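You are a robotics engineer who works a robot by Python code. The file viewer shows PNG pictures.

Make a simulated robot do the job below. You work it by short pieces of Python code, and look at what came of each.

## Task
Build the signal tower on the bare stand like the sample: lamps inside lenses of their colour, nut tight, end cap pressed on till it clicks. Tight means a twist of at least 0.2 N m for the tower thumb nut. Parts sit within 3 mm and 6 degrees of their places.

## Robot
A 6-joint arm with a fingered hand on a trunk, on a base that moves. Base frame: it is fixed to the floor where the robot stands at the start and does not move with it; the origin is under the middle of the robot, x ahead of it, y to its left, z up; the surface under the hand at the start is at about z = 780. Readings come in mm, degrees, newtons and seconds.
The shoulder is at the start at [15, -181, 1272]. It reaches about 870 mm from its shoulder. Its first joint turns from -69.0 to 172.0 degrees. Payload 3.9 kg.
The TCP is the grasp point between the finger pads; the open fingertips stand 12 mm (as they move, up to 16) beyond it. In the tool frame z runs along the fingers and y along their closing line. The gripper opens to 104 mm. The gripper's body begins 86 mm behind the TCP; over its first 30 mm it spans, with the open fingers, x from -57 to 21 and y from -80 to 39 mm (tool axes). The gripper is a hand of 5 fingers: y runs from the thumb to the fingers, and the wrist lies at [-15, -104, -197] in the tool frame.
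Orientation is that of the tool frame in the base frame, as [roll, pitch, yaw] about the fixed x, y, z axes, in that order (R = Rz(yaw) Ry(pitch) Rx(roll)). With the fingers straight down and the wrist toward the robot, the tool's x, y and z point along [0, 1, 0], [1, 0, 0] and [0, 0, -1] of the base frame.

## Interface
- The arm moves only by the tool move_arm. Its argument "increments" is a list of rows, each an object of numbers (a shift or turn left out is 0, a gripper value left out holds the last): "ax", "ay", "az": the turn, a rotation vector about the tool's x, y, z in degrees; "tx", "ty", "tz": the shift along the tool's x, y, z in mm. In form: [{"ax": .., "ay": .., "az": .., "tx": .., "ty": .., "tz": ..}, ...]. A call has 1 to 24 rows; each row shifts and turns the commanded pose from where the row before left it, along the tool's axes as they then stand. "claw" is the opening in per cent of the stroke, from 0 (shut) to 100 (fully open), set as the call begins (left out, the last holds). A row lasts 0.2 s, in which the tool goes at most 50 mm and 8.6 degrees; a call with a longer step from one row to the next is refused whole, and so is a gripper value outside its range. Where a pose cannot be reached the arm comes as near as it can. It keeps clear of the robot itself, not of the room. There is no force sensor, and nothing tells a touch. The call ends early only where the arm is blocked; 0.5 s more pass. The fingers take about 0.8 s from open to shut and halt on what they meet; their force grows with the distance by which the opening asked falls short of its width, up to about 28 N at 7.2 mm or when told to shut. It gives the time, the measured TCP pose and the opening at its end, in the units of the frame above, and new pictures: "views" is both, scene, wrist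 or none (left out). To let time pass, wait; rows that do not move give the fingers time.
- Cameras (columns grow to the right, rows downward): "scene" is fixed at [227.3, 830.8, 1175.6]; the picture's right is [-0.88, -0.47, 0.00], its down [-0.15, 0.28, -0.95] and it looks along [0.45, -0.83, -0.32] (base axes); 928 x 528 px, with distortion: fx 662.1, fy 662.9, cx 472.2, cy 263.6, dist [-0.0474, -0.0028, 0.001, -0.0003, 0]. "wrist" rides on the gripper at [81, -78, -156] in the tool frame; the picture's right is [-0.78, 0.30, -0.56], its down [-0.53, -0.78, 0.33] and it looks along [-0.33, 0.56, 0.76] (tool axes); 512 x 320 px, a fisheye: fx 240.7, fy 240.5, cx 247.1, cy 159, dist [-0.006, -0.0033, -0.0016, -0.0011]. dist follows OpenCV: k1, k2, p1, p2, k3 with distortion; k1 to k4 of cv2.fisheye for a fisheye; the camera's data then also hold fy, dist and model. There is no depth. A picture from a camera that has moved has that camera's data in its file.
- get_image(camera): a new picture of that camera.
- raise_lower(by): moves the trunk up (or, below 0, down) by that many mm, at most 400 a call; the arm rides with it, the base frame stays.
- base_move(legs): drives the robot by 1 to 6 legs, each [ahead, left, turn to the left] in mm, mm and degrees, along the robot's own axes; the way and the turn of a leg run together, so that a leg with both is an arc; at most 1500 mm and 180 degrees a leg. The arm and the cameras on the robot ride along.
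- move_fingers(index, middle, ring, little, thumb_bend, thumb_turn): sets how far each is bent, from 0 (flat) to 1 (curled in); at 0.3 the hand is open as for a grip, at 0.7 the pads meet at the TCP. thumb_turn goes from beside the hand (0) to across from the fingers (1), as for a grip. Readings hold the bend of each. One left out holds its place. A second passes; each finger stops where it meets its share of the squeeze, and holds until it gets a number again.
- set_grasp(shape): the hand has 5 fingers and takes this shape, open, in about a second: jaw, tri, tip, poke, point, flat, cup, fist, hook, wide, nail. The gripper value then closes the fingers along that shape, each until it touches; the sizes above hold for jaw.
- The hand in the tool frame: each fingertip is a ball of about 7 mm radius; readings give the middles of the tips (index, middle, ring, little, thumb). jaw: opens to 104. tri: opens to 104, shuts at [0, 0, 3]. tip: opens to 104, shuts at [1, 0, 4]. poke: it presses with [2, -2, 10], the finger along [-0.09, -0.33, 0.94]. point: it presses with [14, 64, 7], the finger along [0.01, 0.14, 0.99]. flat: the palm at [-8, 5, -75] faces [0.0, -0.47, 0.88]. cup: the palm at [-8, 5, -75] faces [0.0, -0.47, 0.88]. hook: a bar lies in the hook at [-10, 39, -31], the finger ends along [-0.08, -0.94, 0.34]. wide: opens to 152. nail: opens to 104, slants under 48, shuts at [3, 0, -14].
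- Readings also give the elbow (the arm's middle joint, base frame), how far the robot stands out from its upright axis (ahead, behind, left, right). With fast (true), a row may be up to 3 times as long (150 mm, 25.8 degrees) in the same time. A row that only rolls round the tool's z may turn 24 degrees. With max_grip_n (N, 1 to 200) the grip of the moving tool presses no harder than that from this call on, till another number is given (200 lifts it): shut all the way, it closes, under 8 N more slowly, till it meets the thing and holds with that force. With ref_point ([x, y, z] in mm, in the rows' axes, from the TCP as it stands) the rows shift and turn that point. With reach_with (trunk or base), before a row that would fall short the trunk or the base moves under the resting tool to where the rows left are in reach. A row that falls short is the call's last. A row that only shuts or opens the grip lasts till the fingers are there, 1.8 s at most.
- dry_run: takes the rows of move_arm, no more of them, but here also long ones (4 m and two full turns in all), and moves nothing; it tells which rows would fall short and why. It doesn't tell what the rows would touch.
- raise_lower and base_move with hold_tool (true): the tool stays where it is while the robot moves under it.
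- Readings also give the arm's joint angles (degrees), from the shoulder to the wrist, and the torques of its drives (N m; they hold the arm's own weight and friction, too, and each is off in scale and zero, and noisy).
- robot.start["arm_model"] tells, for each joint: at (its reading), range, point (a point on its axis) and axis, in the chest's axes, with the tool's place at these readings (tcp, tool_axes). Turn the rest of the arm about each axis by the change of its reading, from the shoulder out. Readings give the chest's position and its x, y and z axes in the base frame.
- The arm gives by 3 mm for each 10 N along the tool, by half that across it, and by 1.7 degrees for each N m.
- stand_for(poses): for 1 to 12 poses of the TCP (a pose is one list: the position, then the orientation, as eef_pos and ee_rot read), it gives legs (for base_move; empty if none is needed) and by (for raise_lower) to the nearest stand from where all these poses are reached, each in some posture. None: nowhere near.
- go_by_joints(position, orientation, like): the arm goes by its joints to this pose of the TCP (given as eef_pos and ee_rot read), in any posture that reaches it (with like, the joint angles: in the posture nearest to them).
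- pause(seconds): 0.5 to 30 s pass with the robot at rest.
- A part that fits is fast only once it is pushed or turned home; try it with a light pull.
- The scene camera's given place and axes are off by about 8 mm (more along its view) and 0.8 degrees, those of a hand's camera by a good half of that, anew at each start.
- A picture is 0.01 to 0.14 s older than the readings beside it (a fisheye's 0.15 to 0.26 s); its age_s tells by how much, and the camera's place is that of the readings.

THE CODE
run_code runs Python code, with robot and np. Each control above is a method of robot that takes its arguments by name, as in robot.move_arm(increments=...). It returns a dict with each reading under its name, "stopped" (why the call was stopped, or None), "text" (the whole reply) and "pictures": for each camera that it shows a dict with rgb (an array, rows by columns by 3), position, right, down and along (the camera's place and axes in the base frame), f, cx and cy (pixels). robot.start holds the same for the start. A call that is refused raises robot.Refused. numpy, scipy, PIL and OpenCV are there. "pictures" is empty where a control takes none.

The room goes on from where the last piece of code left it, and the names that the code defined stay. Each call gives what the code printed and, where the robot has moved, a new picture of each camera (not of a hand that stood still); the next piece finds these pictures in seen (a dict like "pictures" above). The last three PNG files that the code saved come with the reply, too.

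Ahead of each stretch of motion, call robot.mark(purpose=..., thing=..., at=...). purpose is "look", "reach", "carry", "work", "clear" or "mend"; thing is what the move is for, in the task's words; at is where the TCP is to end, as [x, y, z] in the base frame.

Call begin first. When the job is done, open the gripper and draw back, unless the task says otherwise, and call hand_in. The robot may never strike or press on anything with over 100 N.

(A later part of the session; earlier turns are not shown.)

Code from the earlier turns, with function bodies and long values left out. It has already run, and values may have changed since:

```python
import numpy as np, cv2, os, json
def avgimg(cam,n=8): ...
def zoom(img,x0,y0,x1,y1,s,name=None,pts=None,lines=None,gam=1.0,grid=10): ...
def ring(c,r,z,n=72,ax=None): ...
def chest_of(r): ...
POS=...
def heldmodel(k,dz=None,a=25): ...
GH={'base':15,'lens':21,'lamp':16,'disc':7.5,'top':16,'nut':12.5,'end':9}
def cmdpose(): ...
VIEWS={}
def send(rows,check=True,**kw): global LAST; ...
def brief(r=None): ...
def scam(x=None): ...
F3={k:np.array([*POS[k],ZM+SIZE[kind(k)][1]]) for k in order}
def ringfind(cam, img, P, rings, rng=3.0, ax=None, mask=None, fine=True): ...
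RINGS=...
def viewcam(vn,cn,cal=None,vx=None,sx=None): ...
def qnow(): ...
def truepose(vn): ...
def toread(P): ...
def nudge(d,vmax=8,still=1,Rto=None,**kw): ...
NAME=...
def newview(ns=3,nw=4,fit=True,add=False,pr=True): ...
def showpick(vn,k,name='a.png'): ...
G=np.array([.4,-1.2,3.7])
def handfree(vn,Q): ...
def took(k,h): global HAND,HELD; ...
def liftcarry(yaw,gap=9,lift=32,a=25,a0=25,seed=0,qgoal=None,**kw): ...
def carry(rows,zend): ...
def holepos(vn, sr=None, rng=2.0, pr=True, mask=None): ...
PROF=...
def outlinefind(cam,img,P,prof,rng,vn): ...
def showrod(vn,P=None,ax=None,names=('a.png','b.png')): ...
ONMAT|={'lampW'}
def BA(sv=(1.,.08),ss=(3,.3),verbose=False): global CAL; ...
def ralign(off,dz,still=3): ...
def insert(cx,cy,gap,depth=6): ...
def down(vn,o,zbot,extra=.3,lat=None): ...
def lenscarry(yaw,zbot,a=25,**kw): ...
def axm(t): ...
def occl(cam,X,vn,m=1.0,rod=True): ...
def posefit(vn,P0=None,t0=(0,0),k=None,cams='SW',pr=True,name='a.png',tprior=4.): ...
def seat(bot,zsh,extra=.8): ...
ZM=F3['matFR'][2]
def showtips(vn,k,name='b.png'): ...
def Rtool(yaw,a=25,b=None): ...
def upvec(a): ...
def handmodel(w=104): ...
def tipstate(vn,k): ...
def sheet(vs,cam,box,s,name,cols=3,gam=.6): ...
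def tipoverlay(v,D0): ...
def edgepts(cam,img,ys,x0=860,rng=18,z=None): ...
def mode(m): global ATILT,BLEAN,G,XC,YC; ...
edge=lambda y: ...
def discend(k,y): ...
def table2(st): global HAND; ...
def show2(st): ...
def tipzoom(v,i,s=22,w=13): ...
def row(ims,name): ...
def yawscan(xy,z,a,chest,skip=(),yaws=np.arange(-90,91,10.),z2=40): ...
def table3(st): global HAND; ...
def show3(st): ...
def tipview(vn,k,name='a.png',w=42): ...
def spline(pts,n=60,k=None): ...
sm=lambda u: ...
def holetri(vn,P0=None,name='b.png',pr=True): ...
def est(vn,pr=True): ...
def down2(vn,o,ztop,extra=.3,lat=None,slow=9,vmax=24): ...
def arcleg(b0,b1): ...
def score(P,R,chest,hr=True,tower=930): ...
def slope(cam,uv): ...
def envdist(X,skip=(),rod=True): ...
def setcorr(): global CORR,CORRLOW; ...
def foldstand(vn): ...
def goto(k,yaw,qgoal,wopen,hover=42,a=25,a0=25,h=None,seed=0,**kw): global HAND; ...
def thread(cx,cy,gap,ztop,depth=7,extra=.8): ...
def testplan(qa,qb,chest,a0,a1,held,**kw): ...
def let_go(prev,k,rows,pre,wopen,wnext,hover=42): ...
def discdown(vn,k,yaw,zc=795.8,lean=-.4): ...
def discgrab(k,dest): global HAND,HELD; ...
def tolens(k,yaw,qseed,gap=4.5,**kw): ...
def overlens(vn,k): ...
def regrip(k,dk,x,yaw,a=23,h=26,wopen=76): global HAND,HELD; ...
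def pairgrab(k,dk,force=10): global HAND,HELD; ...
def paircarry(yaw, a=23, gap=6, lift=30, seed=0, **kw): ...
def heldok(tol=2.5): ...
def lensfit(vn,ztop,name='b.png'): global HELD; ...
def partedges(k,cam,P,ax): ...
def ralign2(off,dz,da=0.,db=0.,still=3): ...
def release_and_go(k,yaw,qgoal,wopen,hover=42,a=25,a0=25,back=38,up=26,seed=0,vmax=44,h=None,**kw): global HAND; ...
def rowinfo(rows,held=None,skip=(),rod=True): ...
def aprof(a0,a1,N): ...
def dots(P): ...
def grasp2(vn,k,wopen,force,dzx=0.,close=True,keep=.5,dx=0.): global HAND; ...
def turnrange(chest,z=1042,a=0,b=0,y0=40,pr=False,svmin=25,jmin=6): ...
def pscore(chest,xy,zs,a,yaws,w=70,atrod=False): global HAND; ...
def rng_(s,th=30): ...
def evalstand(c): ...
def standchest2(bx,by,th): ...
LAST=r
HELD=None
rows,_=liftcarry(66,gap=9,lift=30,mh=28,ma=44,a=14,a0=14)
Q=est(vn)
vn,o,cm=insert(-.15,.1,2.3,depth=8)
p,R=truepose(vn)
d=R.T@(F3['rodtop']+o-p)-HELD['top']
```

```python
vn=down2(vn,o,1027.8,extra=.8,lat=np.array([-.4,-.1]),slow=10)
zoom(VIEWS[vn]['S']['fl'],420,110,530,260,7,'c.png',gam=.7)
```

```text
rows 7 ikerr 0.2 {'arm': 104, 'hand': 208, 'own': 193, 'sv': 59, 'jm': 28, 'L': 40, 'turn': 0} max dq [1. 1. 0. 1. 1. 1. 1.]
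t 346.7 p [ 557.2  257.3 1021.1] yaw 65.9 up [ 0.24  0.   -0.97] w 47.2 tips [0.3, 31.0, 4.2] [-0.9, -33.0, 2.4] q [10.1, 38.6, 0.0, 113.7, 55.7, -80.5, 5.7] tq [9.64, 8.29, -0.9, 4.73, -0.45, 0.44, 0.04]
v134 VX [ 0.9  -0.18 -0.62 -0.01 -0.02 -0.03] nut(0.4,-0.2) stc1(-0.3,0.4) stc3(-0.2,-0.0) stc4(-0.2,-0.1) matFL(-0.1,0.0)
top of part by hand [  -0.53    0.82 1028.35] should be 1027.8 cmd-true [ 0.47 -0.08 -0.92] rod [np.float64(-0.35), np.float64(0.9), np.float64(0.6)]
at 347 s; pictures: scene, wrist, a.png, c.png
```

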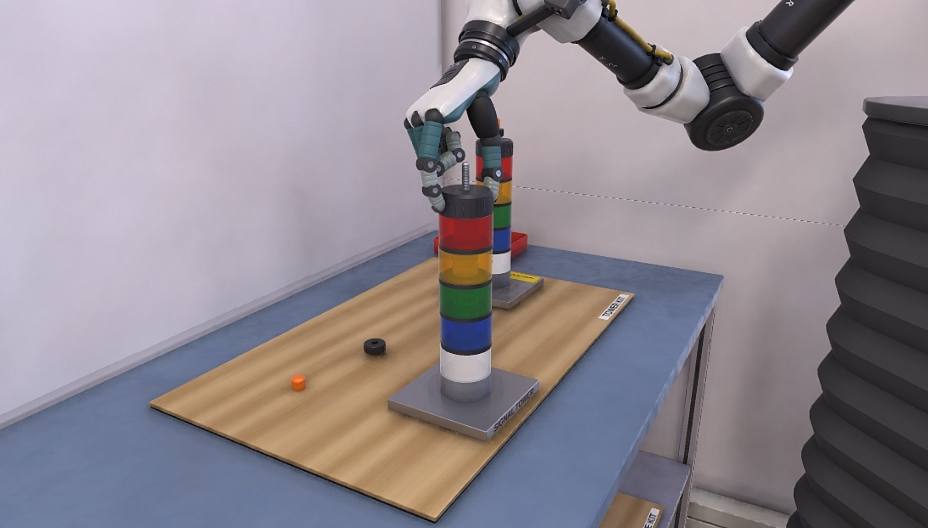

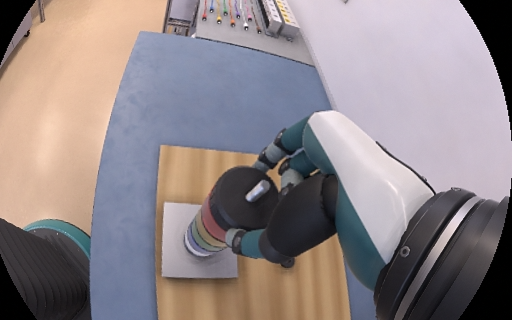

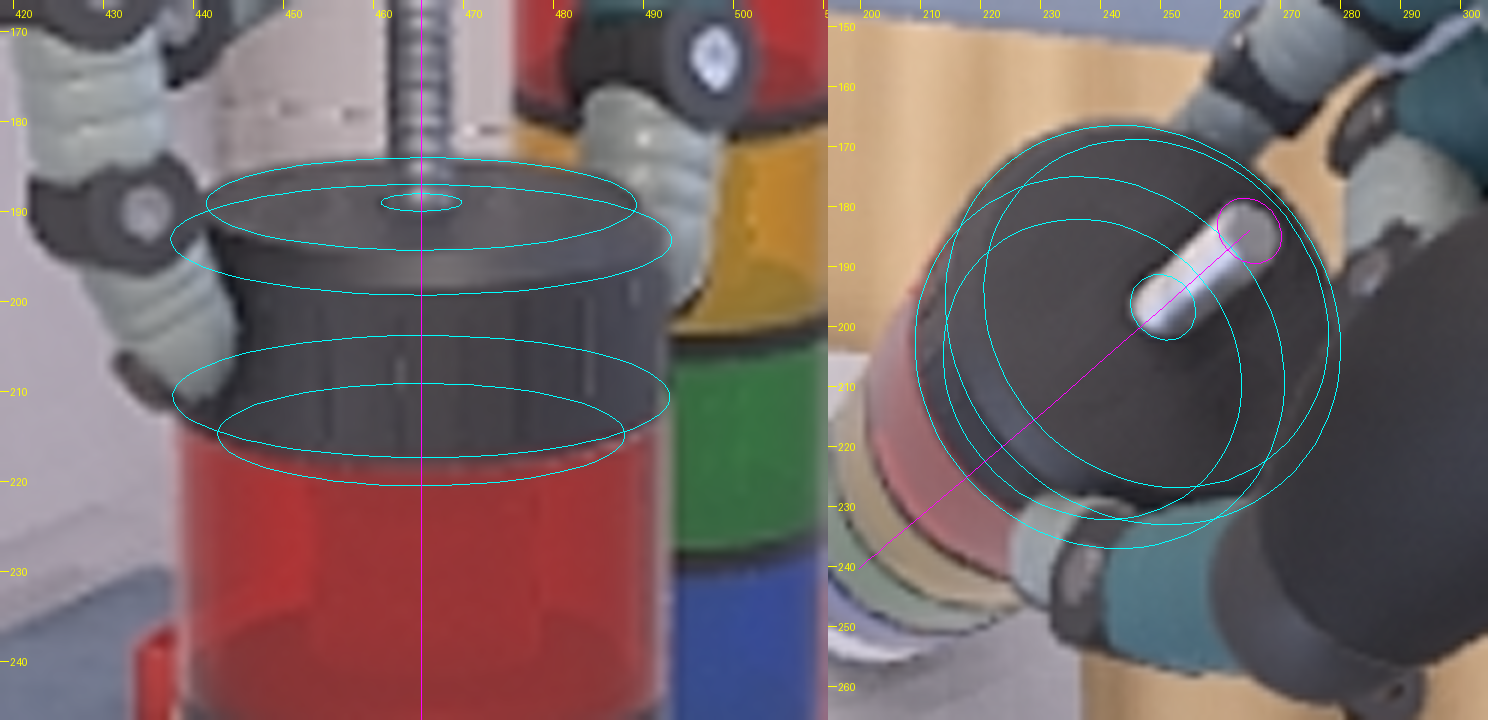

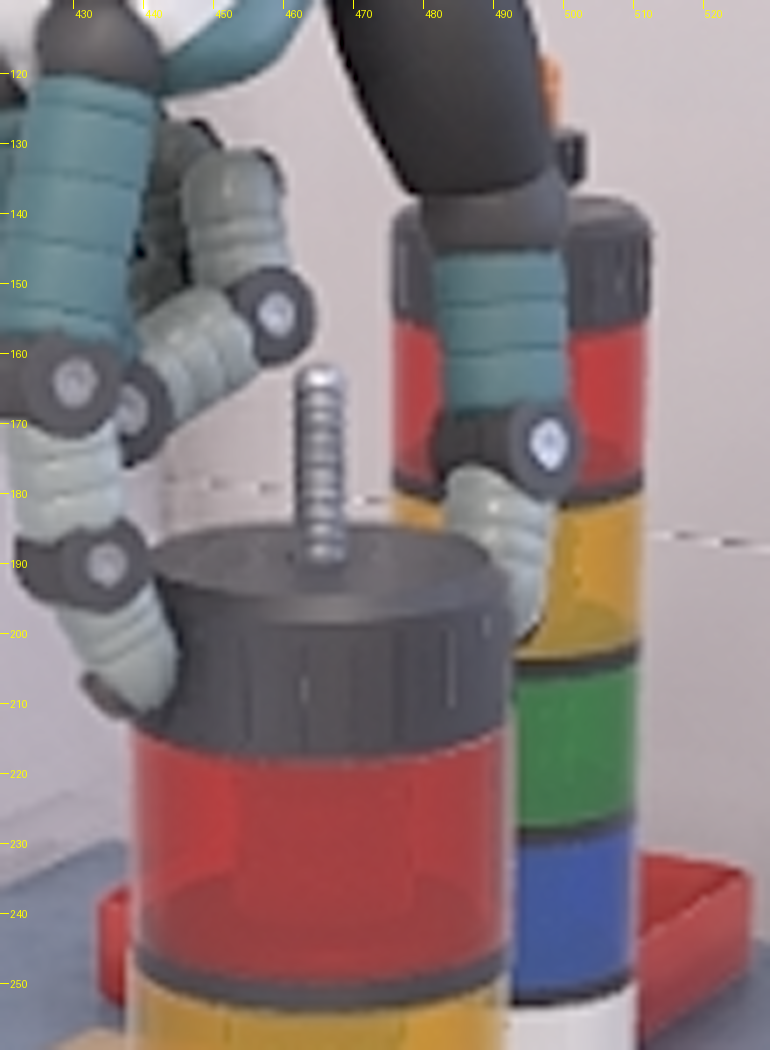

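```python
TOWER=1028;LAMPTOP=1028;ch=chest_of(LAST);HAND=handmodel(44)
oN=yawscan(POS['nut'],ZM+12.5,0,ch,skip=('nut',),yaws=np.arange(50,81,5.));print(F3['nut'],RINGS['nut'])
ABUMP=0;rows,pre=release_and_go('nut',64.,oN[65.][0],72,hover=38,a=0,a0=14,ma=48,mh=30,back=42,up=26);rows+=[{},{}];rowinfo(rows)
c=scam();u=c.proj(F3['nut']);im=avgimg('scene',8)
zoom(im['fl'],u[0]-20,u[1]-10,u[0]+20,u[1]+20,24,'a.png',lines=[c.proj(ring(F3['nut'],r,dz)) for r,dz in [(4.5,0),(13.3,0),(13.3,-11),(7.3,-17.5)]],gam=.55)
```

```text
50.0 [ 24.  25.   0.  55.  35. -47. -21.] {'arm': 32, 'hand': 5, 'own': 152, 'sv': 61, 'jm': 48, 'tall': 16}
55.0 [ 26.  26.   0.  53.  40. -48. -29.] {'arm': 42, 'hand': 5, 'own': 161, 'sv': 57, 'jm': 49, 'tall': 25}
60.0 [ 28.  26.   0.  50.  45. -50. -38.] {'arm': 53, 'hand': 5, 'own': 169, 'sv': 52, 'jm': 48, 'tall': 35}
65.0 [ 30.  27.   0.  47.  49. -52. -46.] {'arm': 61, 'hand': 5, 'own': 177, 'sv': 45, 'jm': 45, 'tall': 45}
70.0 [ 33.  27.   0.  42.  53. -54. -54.] {'arm': 70, 'hand': 5, 'own': 185, 'sv': 36, 'jm': 40, 'tall': 55}
75.0 [ 38.  28.   0.  35.  56. -56. -64.] {'arm': 79, 'hand': 5, 'own': 193, 'sv': 24, 'jm': 33, 'tall': 66}
[711.5  213.48 804.12] [(4.2, 0, 1)]
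transit {'arm': 64, 'hand': 27, 'own': 176, 'sv': 62, 'jm': 36, 'L': 239, 'turn': 2} 1755
rows 10 ikerr 0.0 {'arm': 64, 'hand': 8, 'own': 175, 'sv': 62, 'jm': 31, 'L': 273, 'turn': 2} max dq [3. 3. 0. 9. 4. 5. 7.]
per row arm [113. 129. 141. 131. 117. 105.  86.  71.  65.  64.] hand [ 8. 15. 28. 41. 56. 72. 53. 41. 42. 36.] [39 39 39 39 35  2 15 15 15 39]
[[564.0, 255.0, 1027.0, 66.0], [599.0, 239.0, 1041.0, 66.0], [641.0, 228.0, 978.0, 66.0], [683.0, 220.0, 903.0, 65.0], [709.0, 215.0, 851.0, 64.0]]
rows 13 ikerr 0.0 {'arm': 64, 'hand': 8, 'own': 175, 'sv': 62, 'jm': 31, 'L': 273, 'turn': 2} max dq [3. 3. 0. 9. 4. 5. 7.]
[ 564.  255. 1027.] 66 [ 11.  41.   0. 113.  58. -80.   6.] arm 112(18) hand 7(39) sv 65
[ 581.  247. 1038.] 66 [ 13.  44.   0. 110.  62. -80.   5.] arm 129(18) hand 15(39) sv 63
[ 599.  239. 1041.] 66 [ 14.  46.   0. 107.  64. -79.   3.] arm 140(18) hand 27(39) sv 63
[ 618.  233. 1014.] 66 [ 14.  44.   0. 102.  61. -77.  -3.] arm 130(18) hand 41(39) sv 69
[641. 228. 978.] 66 [ 15.  40.   0.  95.  57. -75. -10.] arm 117(18) hand 56(35) sv 77
[662. 224. 940.] 66 [ 17.  37.   0.  87.  54. -71. -17.] arm 105(16) hand 71(2) sv 82
[683. 220. 903.] 65 [ 19.  34.   0.  78.  50. -67. -24.] arm 86(16) hand 53(15) sv 79
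[699. 217. 871.] 65 [ 22.  31.   0.  69.  48. -62. -30.] arm 71(16) hand 41(15) sv 72
[709. 215. 851.] 64 [ 24.  30.   0.  63.  47. -59. -34.] arm 65(16) hand 42(15) sv 66
[714. 214. 841.] 64 [ 26.  29.   0.  59.  47. -57. -36.] arm 63(16) hand 36(39) sv 62
at 347 s; pictures: scene, wrist, a.png
```

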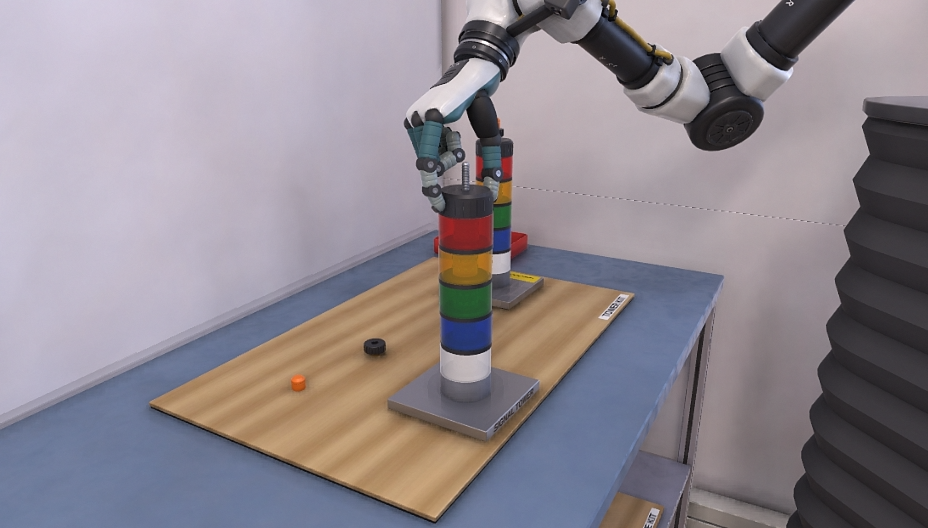

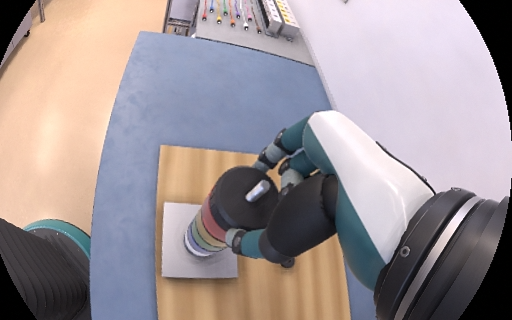

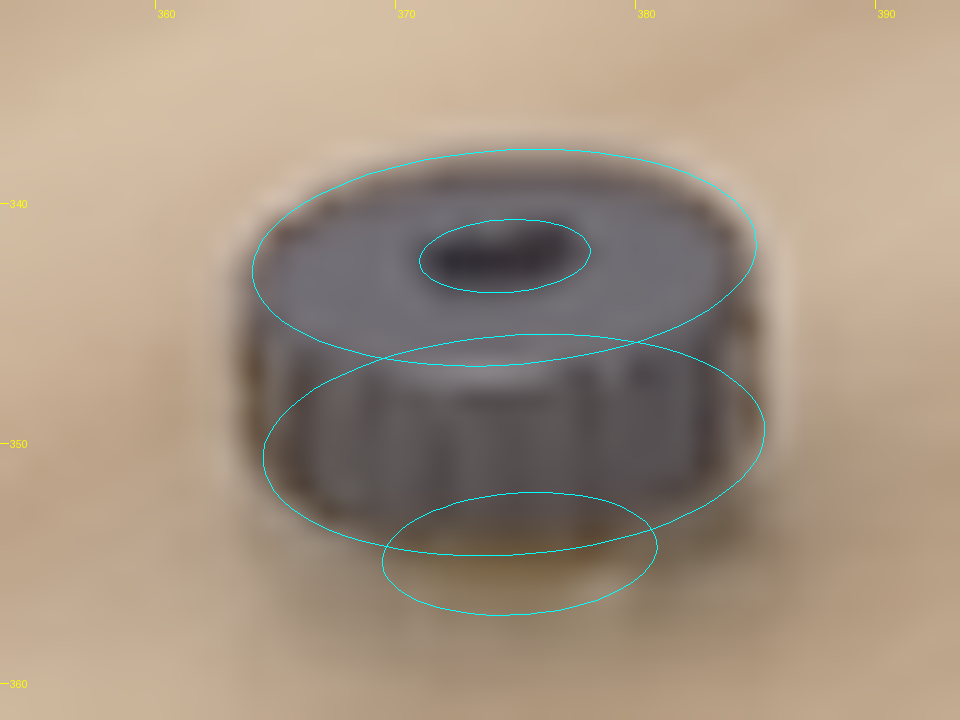

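```python
let_go('top','nut',rows,pre,72,72,hover=38);HELD=None;ATILT=0;brief();vn=newview();showpick(vn,'nut');print('true-cmd',toread(truepose(vn)[0])-cmdpose()[0],NAME['nut'],NAME['end'])
```

```text
t 351.5 p [716.5 216.2 838.4] yaw 64.2 up [ 0.01  0.   -1.  ] w 72.7 tips [0.0, 43.3, 3.7] [0.1, -43.5, 3.1] q [26.6, 28.9, 0.0, 57.5, 47.4, -56.5, -37.7] tq [13.46, 9.68, -1.05, 6.58, -0.31, 0.52, 0.01]
v135 VX [ 0.03  0.78  0.75  0.06  0.01 -0.03] nut(0.1,-0.3) stc1(-0.2,0.3) stc2(0.0,1.0) matBL(-0.0,0.0)
true-cmd [ 3.17  2.5  -1.13] tower thumb nut end cap
at 351 s; pictures: scene, wrist, a.png
```

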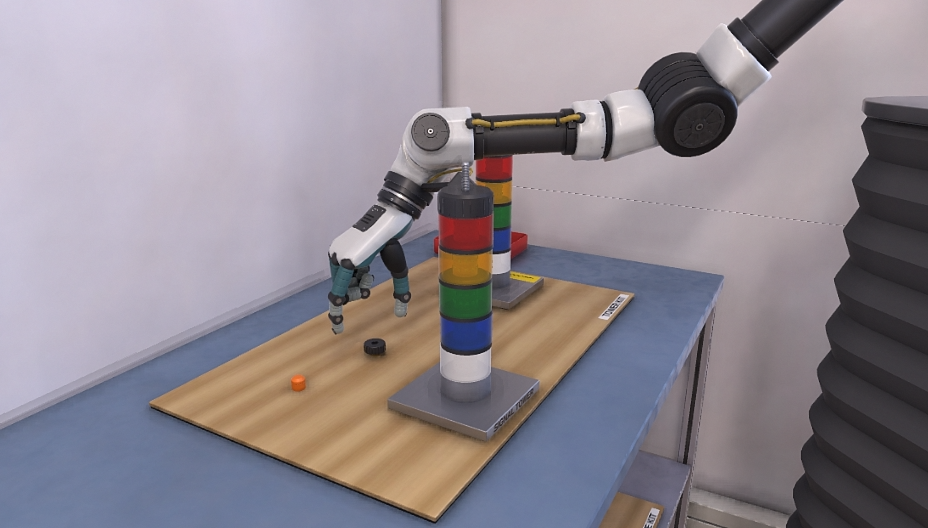

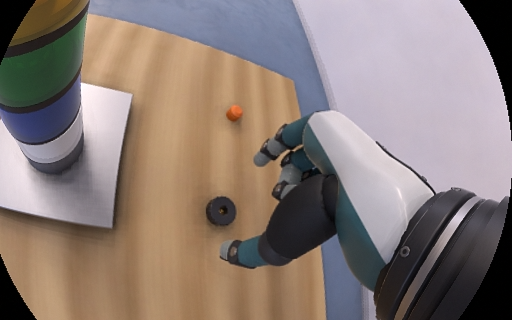

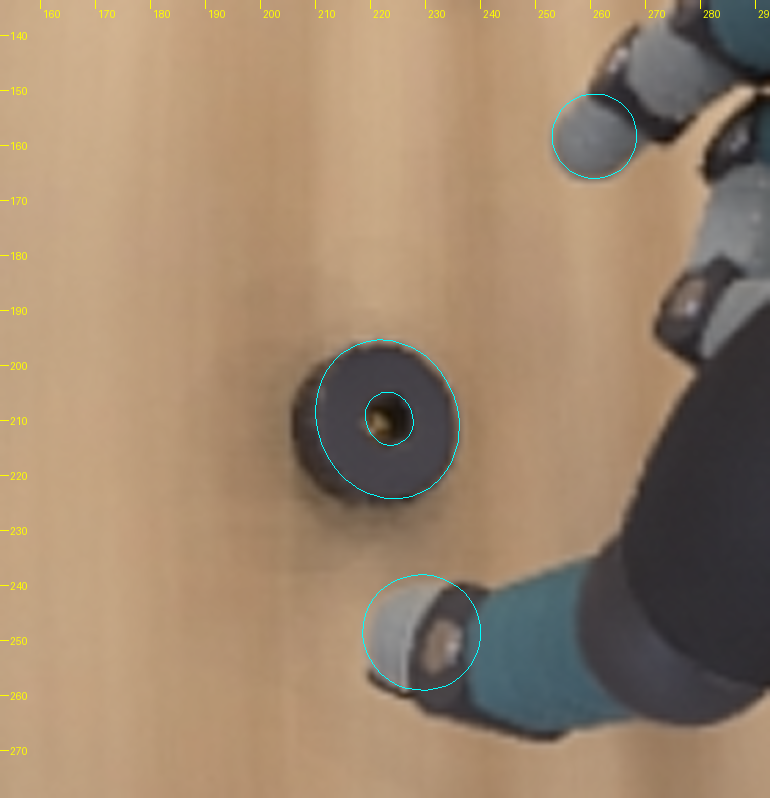

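```python
GH['nut']=11.8;grasp2(vn,'nut',42,10,close=False,keep=.45)
ONMAT.discard('nut');vn=newview(4,4);ONMAT.add('nut');tipview(vn,'nut',w=30);p,R=truepose(vn);c=viewcam(vn,'W');uv,sc=ringfind(c,VIEWS[vn]['W']['fl'],F3['nut'],RINGS['nut'],4);D=c.atz(uv,F3['nut'][2]);print('nut in tool',R.T@(D-p),D-F3['nut'],'G',G)
```

```text
seen-fit [0.07 0.33 0.  ]
err [ 3.17  2.5  -1.13] down [ -1.53  -0.5  -38.23]
rows 4 ikerr 0.0 {'arm': 60, 'hand': 5, 'own': 173, 'sv': 48, 'jm': 47, 'L': 32, 'turn': 0} max dq [1. 1. 0. 4. 1. 2. 3.]
t 352.9 p [713.5 214.2 802.3] yaw 64.2 up [ 0.01  0.   -1.  ] w 41.6 tips [-0.3, 26.9, 5.1] [0.1, -29.0, 3.4] q [29.4, 27.1, 0.0, 47.4, 49.3, -51.4, -44.7] tq [14.46, 8.03, -0.93, 6.6, -0.42, 0.43, 0.09]
v136 VX [ 0.21  0.37  1.68  0.03 -0.01 -0.01] stc1(-0.2,-0.0) stc2(0.3,0.4) matBL(-0.1,-0.2)
tips h [11.4 13. ] G h 12.7 true-cmd [ 0.22 -0.19 -0.06] up [ 0.01  0.   -1.  ]
nut in tool [ 1.51 -0.65 -0.37] [-0.35  0.39  0.  ] G [ 0.4 -1.2  3.7]
at 353 s; pictures: scene, wrist, a.png
```

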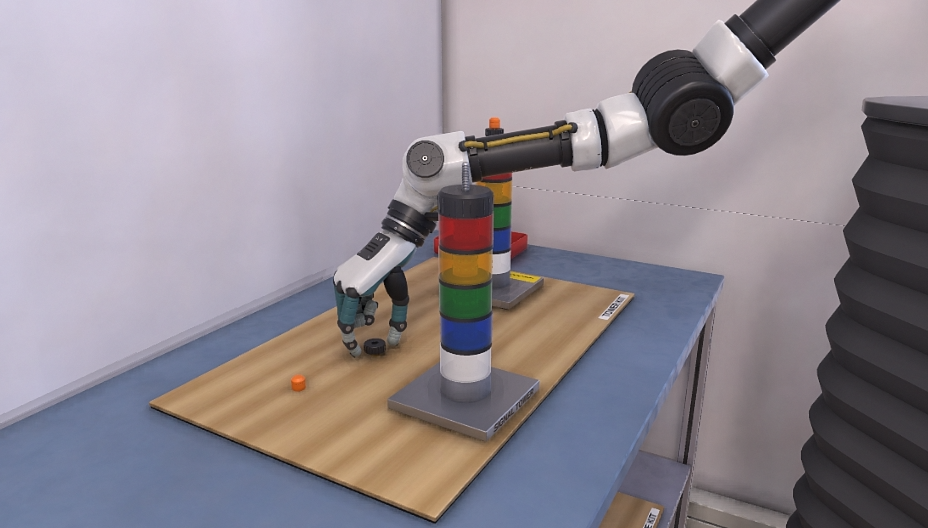

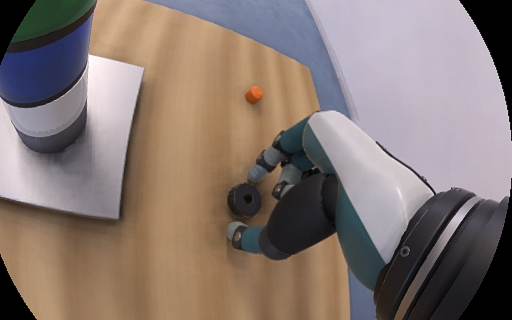

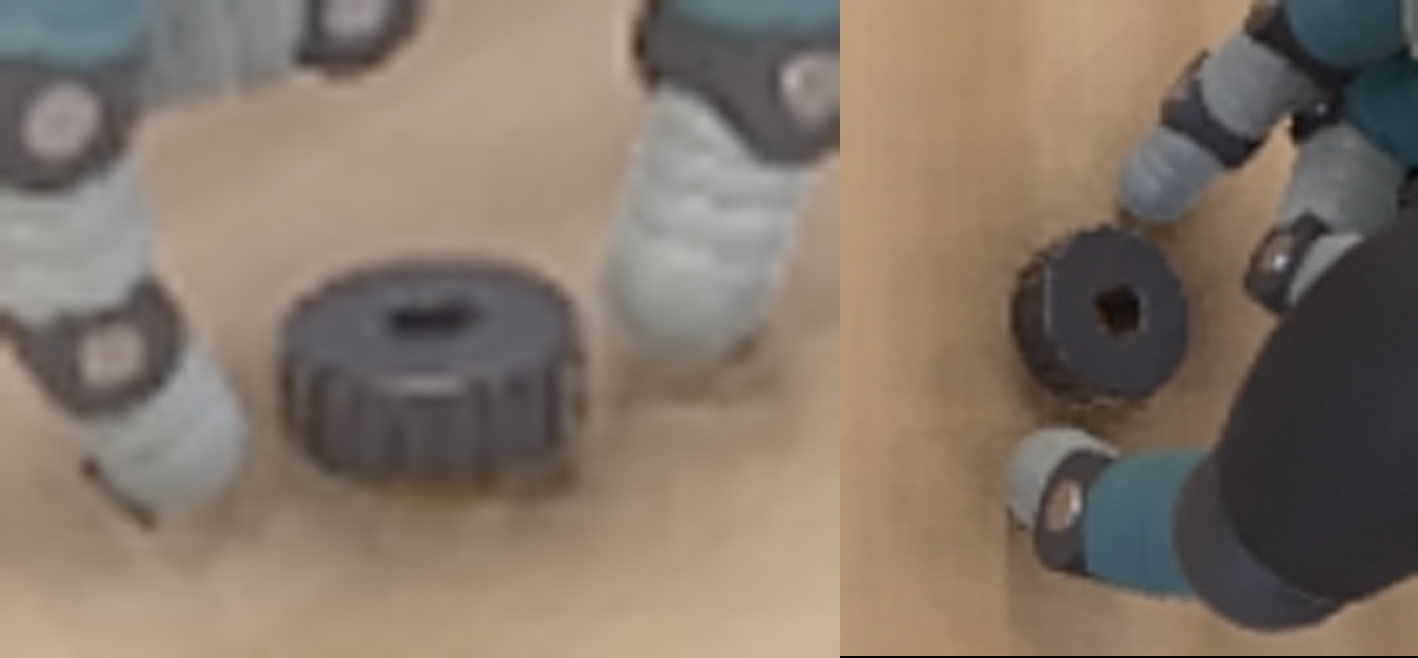

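```python
send([{}],check=False,claw=0,max_grip_n=10);brief();vn=took('nut',16.8)
HAND=handmodel(24);ch=chest_of(LAST)
tr=turnrange(ch,z=1068,y0=60,svmin=25,jmin=5,pr=True);print(tr[:3])
print(turnrange(ch,z=1042,y0=60,svmin=25,jmin=5)[:3])
```

```text
t 354.7 p [713.5 214.3 802.4] yaw 64.1 up [ 0.01  0.   -1.  ] w 22.4 tips [0.4, 16.2, 3.8] [0.7, -19.0, 3.2] q [29.4, 27.1, 0.0, 47.5, 49.2, -51.4, -44.6] tq [14.1, 8.58, -0.94, 6.63, -0.28, 0.43, 0.06]
v137 VX [ 0.25  0.31  1.58  0.02 -0.   -0.01] stc1(-0.2,-0.1) stc2(0.3,0.5) matBL(-0.1,-0.2)
held {'k': 'nut', 'top': array([ 1.42, -0.72, -0.47]), 'h': 16.8, 'uv': array([247.67, 198.36]), 'vn': 'v137'} moved by [-0.23  0.31  0.  ] pinch over mat 12.646014103063521
-20.0 [  27.   -5.    0.  104.  -42. -110.   48.] {'arm': 149, 'hand': 259, 'own': 43, 'sv': 99, 'jm': 5, 'L': 0, 'turn': 0}
0.0 [  24.   -2.    0.  112.  -30. -107.   33.] {'arm': 149, 'hand': 259, 'own': 37, 'sv': 85, 'jm': 8, 'L': 0, 'turn': 0}
20.0 [  21.    5.    0.  119.  -12. -105.   21.] {'arm': 149, 'hand': 259, 'own': 52, 'sv': 70, 'jm': 10, 'L': 0, 'turn': 0}
40.0 [  18.   16.    0.  123.   10. -103.   14.] {'arm': 149, 'hand': 259, 'own': 93, 'sv': 58, 'jm': 12, 'L': 0, 'turn': 0}
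60.0 [ 16.  29.   0. 123.  34. -97.   7.] {'arm': 149, 'hand': 259, 'own': 150, 'sv': 54, 'jm': 18, 'L': 0, 'turn': 0}
80.0 [ 16.  38.   0. 120.  54. -92.  -7.] {'arm': 149, 'hand': 259, 'own': 195, 'sv': 57, 'jm': 23, 'L': 0, 'turn': 0}
100.0 [ 21.  40.   0. 113.  68. -95. -26.] {'arm': 149, 'hand': 259, 'own': 206, 'sv': 64, 'jm': 20, 'L': 0, 'turn': 0}
120.0 [  28.   37.    0.  104.   76. -106.  -45.] {'arm': 149, 'hand': 259, 'own': 206, 'sv': 72, 'jm': 9, 'L': 0, 'turn': 0}
(np.float64(140.0), np.float64(-20.0), np.float64(120.0))
(np.float64(160.0), np.float64(-30.0), np.float64(130.0))
at 355 s; pictures: scene, wrist, a.png
```

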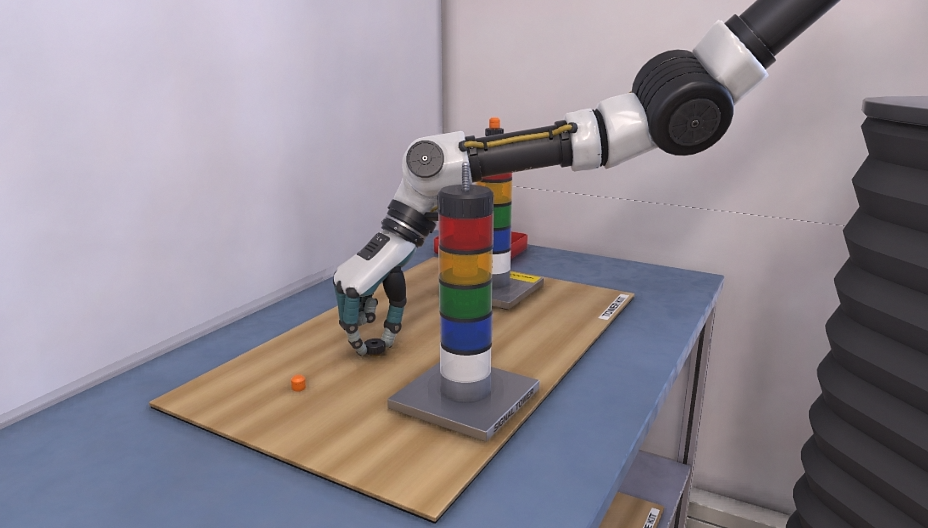

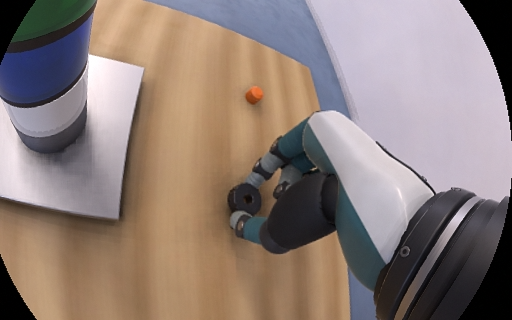

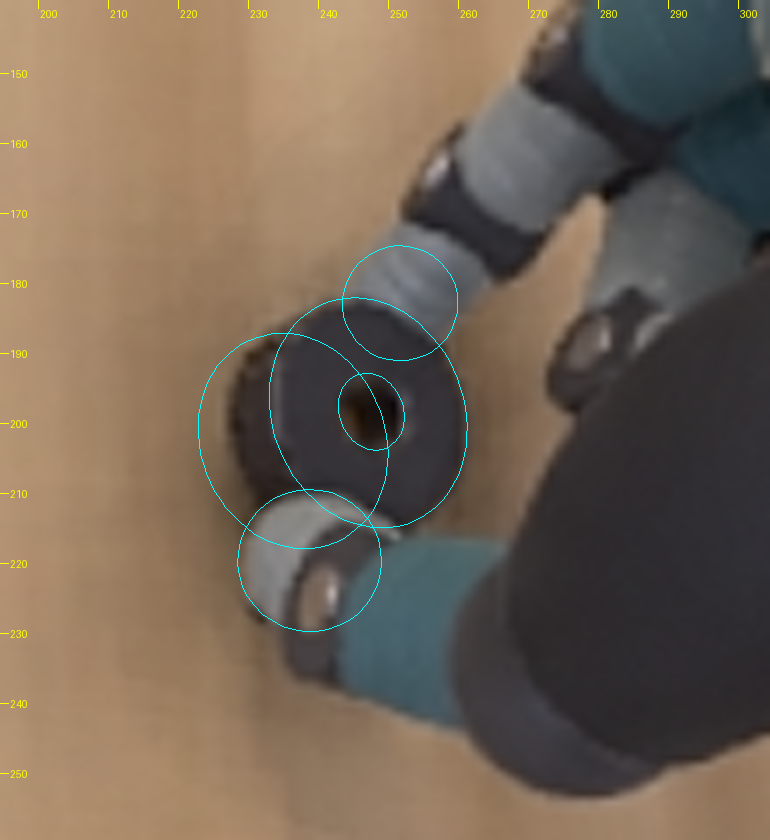

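```python
ABUMP=0;qg=tr[3][100.][0];rows,_=liftcarry(104,gap=8,lift=30,mh=28,ma=48,a=0,a0=0,qgoal=qg);rowinfo(rows,heldmodel('nut',a=0));print(robot.dry_run(increments=rows)['text'][:30])
```

```text
transit {'arm': 61, 'hand': 5, 'own': 174, 'sv': 61, 'jm': 18, 'L': 314, 'turn': 40} 3865
rows 11 ikerr 0.1 {'arm': 60, 'hand': 5, 'own': 174, 'sv': 54, 'jm': 18, 'L': 333, 'turn': 40} max dq [2. 2. 0. 9. 4. 7. 4.]
rows 6 ikerr 0.1 {'arm': 87, 'hand': 18, 'own': 183, 'sv': 68, 'jm': 19, 'L': 208, 'turn': 26} max dq [1. 2. 0. 8. 4. 6. 1.]
[[713.0, 214.0, 815.0, 64.0], [704.0, 219.0, 863.0, 68.0], [676.0, 233.0, 941.0, 78.0], [641.0, 245.0, 1019.0, 89.0], [589.0, 256.0, 1076.0, 99.0], [557.0, 258.0, 1079.0, 104.0]]
rows 14 ikerr 0.1 {'arm': 60, 'hand': 5, 'own': 174, 'sv': 54, 'jm': 18, 'L': 333, 'turn': 40} max dq [2. 2. 0. 9. 4. 7. 4.]
[713. 214. 815.] 64 [ 27.  28.   0.  53.  48. -53. -41.] arm 59(16) hand 9(45) sv 53
[712. 214. 835.] 64 [ 25.  29.   0.  59.  47. -56. -37.] arm 61(16) hand 30(45) sv 61
[704. 219. 863.] 68 [ 24.  30.   0.  66.  48. -62. -36.] arm 68(16) hand 42(15) sv 69
[691. 226. 901.] 73 [ 22.  32.   0.  75.  51. -68. -35.] arm 86(16) hand 53(15) sv 77
[676. 233. 941.] 78 [ 22.  35.   0.  82.  54. -75. -34.] arm 106(18) hand 71(1) sv 81
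[659. 239. 981.] 83 [ 22.  37.   0.  89.  57. -81. -33.] arm 121(18) hand 61(0) sv 80
[ 641.  245. 1019.] 89 [ 24.  38.   0.  95.  61. -86. -32.] arm 135(18) hand 44(41) sv 75
[ 617.  251. 1055.] 94 [ 25.  39.   0. 100.  65. -92. -31.] arm 151(18) hand 23(41) sv 71
[ 589.  256. 1076.] 99 [ 25.  40.   0. 106.  68. -96. -30.] arm 160(18) hand 17(41) sv 67
[ 567.  258. 1081.] 103 [ 24.  40.   0. 109.  70. -97. -29.] arm 159(18) hand 7(41) sv 65
[ 557.  258. 1079.] 104 [ 23.  40.   0. 111.  71. -97. -29.] arm 156(18) hand 5(40) sv 64
every row is in reach
fingerti
at 355 s; pictures: scene, wrist
```

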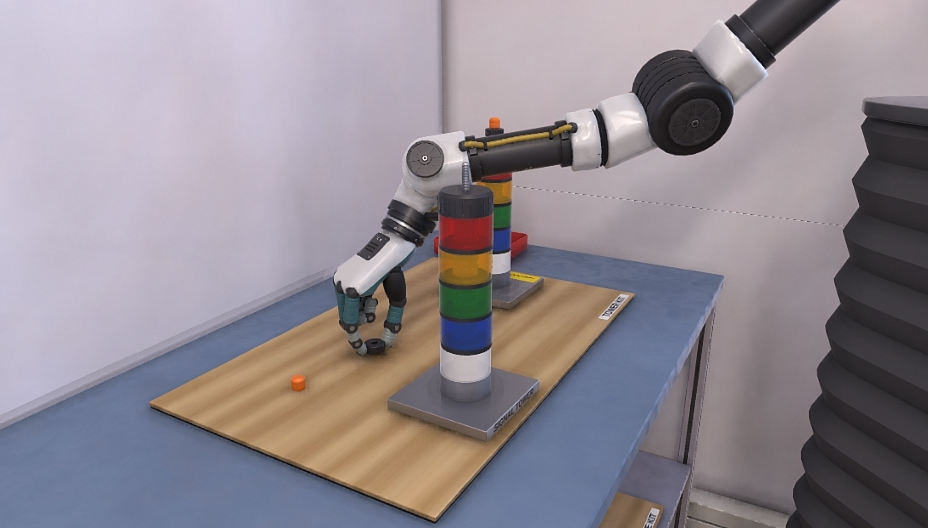

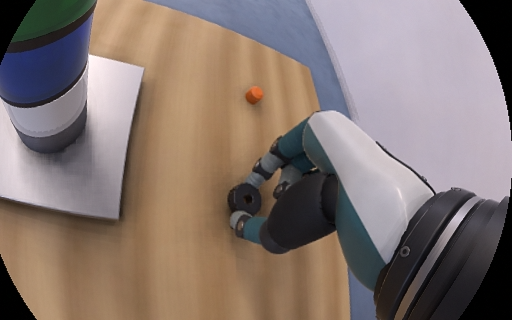

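```python
assert abs(LAST['time_s']-354.7)<.2 and HELD['k']=='nut' and len(rows)==14,(LAST['time_s'],HELD,len(rows))
carry(rows,1045);vn=newview(6,6);heldok();p,R=truepose(vn);Q=p+R@HELD['top'];print('by hand',Q-F3['rodtop'],'cmd-true',cmdpose()[0]-p);showrod(vn,Q)
```

```text
t 358.0 p [ 556.8  259.2 1081. ] yaw 103.8 up [ 0.01 -0.   -1.  ] w 21.5 tips [0.3, 16.6, 3.9] [-1.2, -18.9, 2.9] q [23.4, 39.0, 0.0, 111.1, 70.0, -97.9, -29.1] tq [11.1, 7.47, -0.79, 4.41, -0.28, 0.61, 0.06]
v138 VX [ 0.62 -0.54 -0.07 -0.04 -0.04 -0.01] stc1(-0.0,0.1) stc3(-0.1,-0.2) stc4(0.1,-0.2) matFL(-0.1,0.1)
in hand [1.45 1.  ] 11.567853894297139 21.5
by hand [ 0.06 -0.04 26.11] cmd-true [ 0.9  -0.13 -1.81]
at 358 s; pictures: scene, wrist, a.png
```

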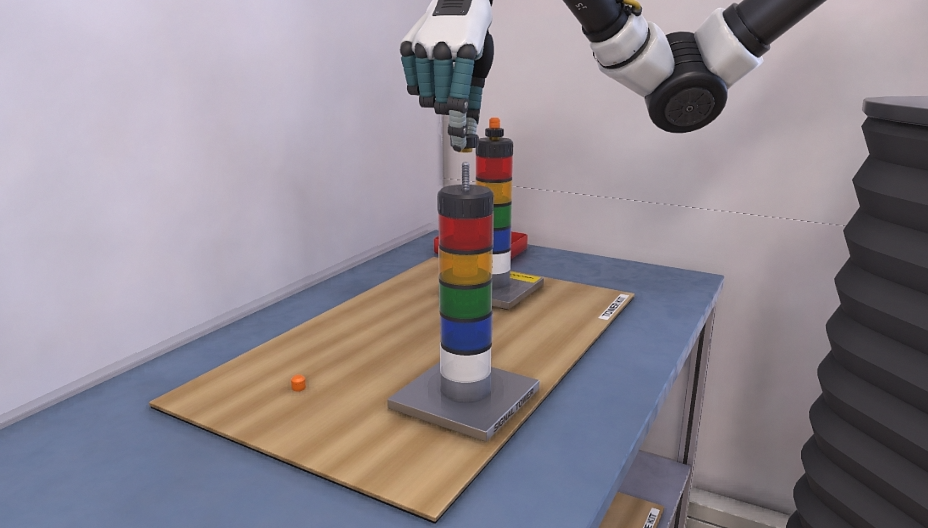

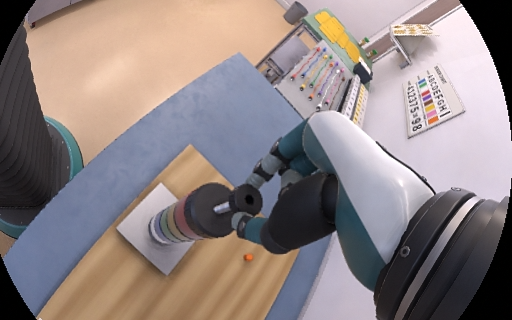

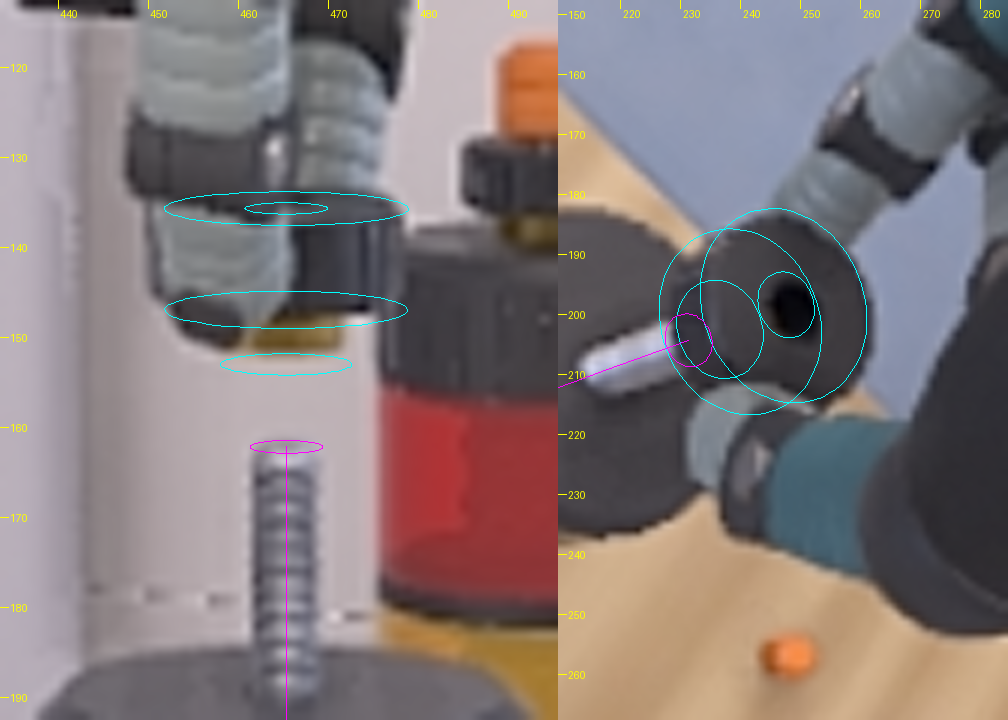

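```python
x,bot=posefit(vn,P0=Q+[.8,0,1.5],name=None);c=scam();w=viewcam(vn,'W');ax=axm(x[3:])
def dots(P):return [np.array([q,q+[.08,.08]]) for q in P]
def shownut(vn,P,ax=None,name='a.png',hb=16.):
    c=scam();w=viewcam(vn,'W');pr=[(4.2,0),(12.5,0),(13.3,-1),(13.3,-11),(7,-hb)];u=c.proj(P);v=w.proj(P)
    L=lambda c:sum([dots(c.proj(ring(P,r,dz,ax=ax))) for r,dz in pr],[])+[(c.proj(ring(F3['rodtop'],3.5,0)),(255,0,255))]
    row([zoom(VIEWS[vn]['S']['fl'],u[0]-24,u[1]-10,u[0]+24,u[1]+38,16,lines=L(c),gam=.55),zoom(VIEWS[vn]['W']['fl'],v[0]-36,v[1]-24,v[0]+22,v[1]+24,16,lines=L(w),gam=.5)],name)
shownut(vn,x[:3],ax)
u=c.proj(x[:3]);v=w.proj(x[:3])
row([zoom(VIEWS[vn]['S']['fl'],u[0]-24,u[1]-10,u[0]+24,u[1]+38,16,gam=.55),zoom(VIEWS[vn]['W']['fl'],v[0]-36,v[1]-24,v[0]+22,v[1]+24,16,gam=.5)],'b.png')
```

```text
v138 top-rod [1.32 0.  ] z 1081.3 bottom-rod [0.57 0.05] z 1064.6 tilt [0.18 2.58] tool [ 0.19 -0.98 -0.82] score 22.84
at 358 s; pictures: a.png, b.png
```

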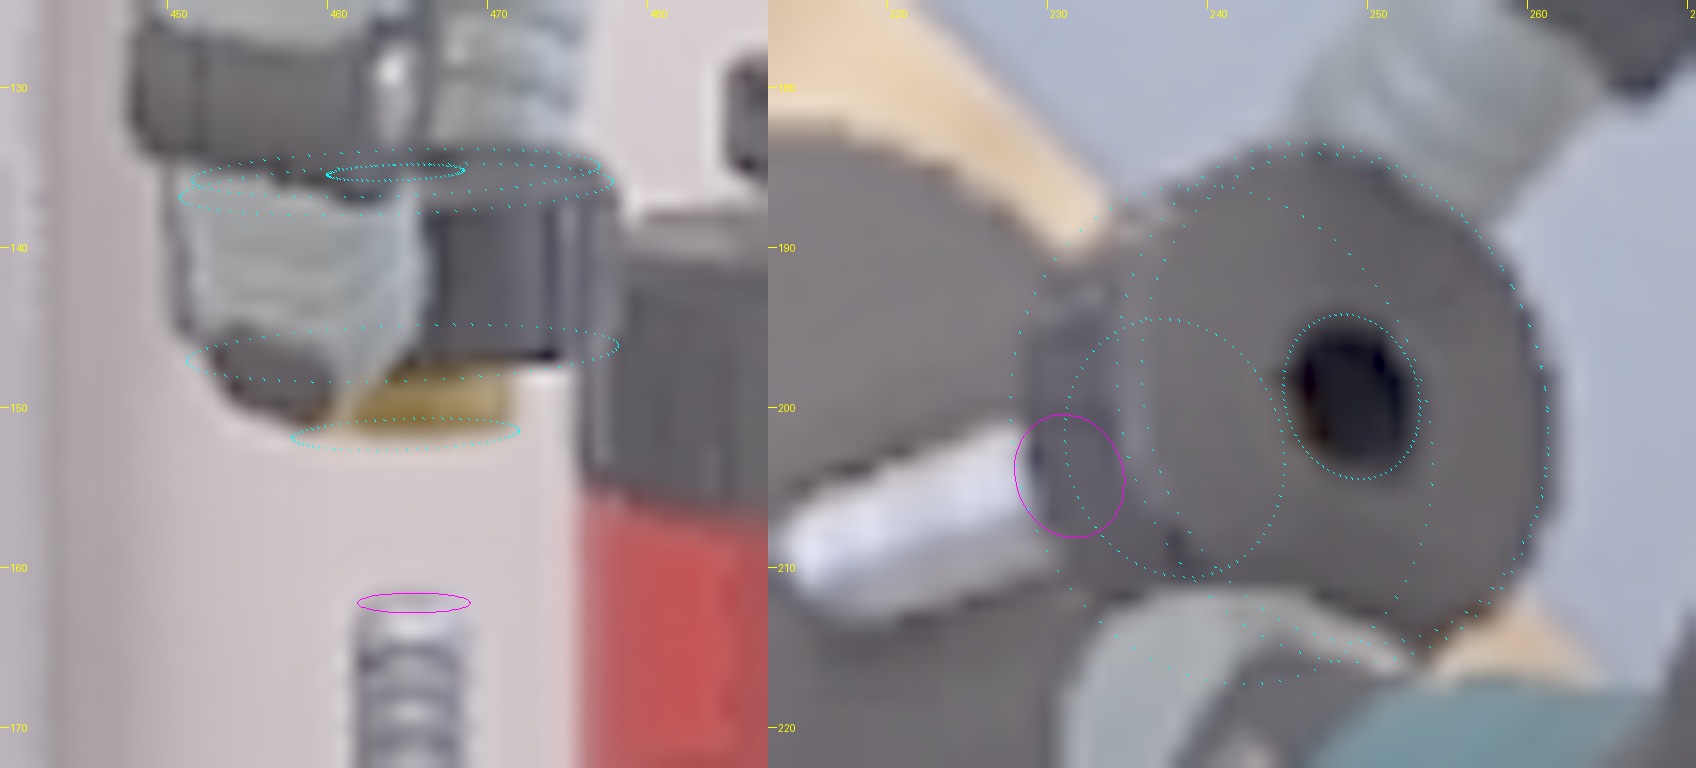

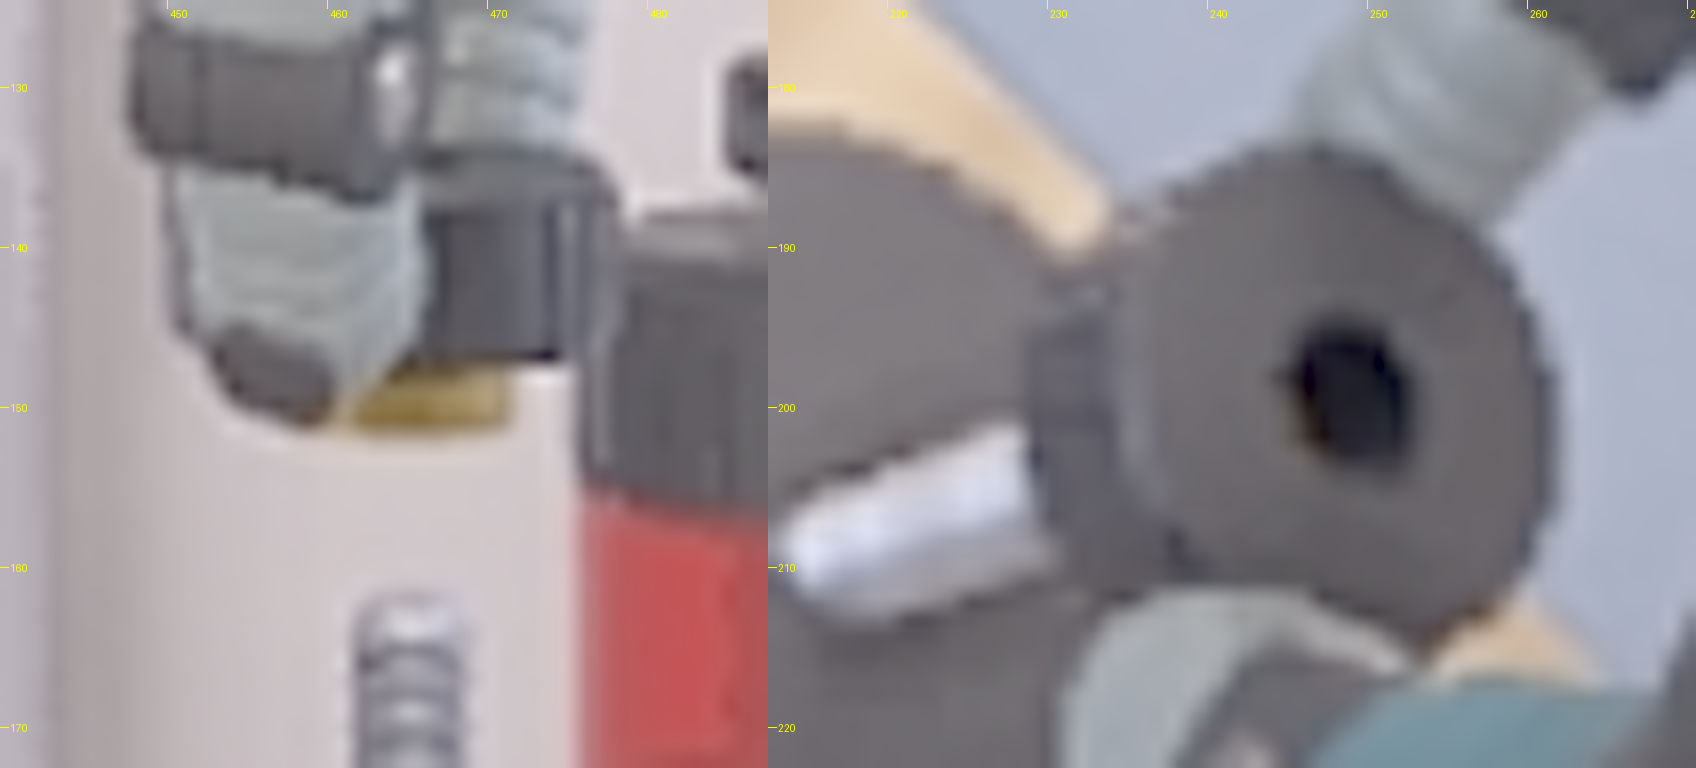

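```python
HELD['top']=R.T@(x[:3]-p);HELD['h']=16.;HELD['uv']=w.proj(x[:3]);PROF['nut']=[(13.3,0),(13.3,-10),(7,-16)]
cm=nudge([-.6,0,-6.2],still=3);brief();vn=newview(6,6);x,bot=posefit(vn,name=None);p,R=truepose(vn);print('by hand',p+R@HELD['top']-F3['rodtop'],'cmd-true',cm-p);shownut(vn,x[:3],axm(x[3:]))
```

```text
t 358.9 p [ 555.3  259.4 1072.5] yaw 103.8 up [ 0.01 -0.   -1.  ] w 21.1 tips [0.3, 16.6, 3.9] [-1.2, -18.9, 2.9] q [22.5, 38.5, 0.0, 111.0, 69.2, -97.3, -29.8] tq [12.32, 8.75, -0.76, 4.82, -0.28, 0.54, 0.14]
v139 VX [ 0.34  0.07 -0.11  0.   -0.02  0.  ] stc1(-0.1,0.2) stc3(0.0,-0.2) stc4(0.0,-0.1) matFL(-0.0,0.0)
v139 top-rod [-0.24  1.19] z 1073.3 bottom-rod [-0.56  1.34] z 1057.3 tilt [0.53 1.16] tool [-0.07 -0.7  -0.14] score 21.73
by hand [-0.43  0.87 19.06] cmd-true [ 2.05 -0.99 -0.62]
at 359 s; pictures: scene, wrist, a.png
```

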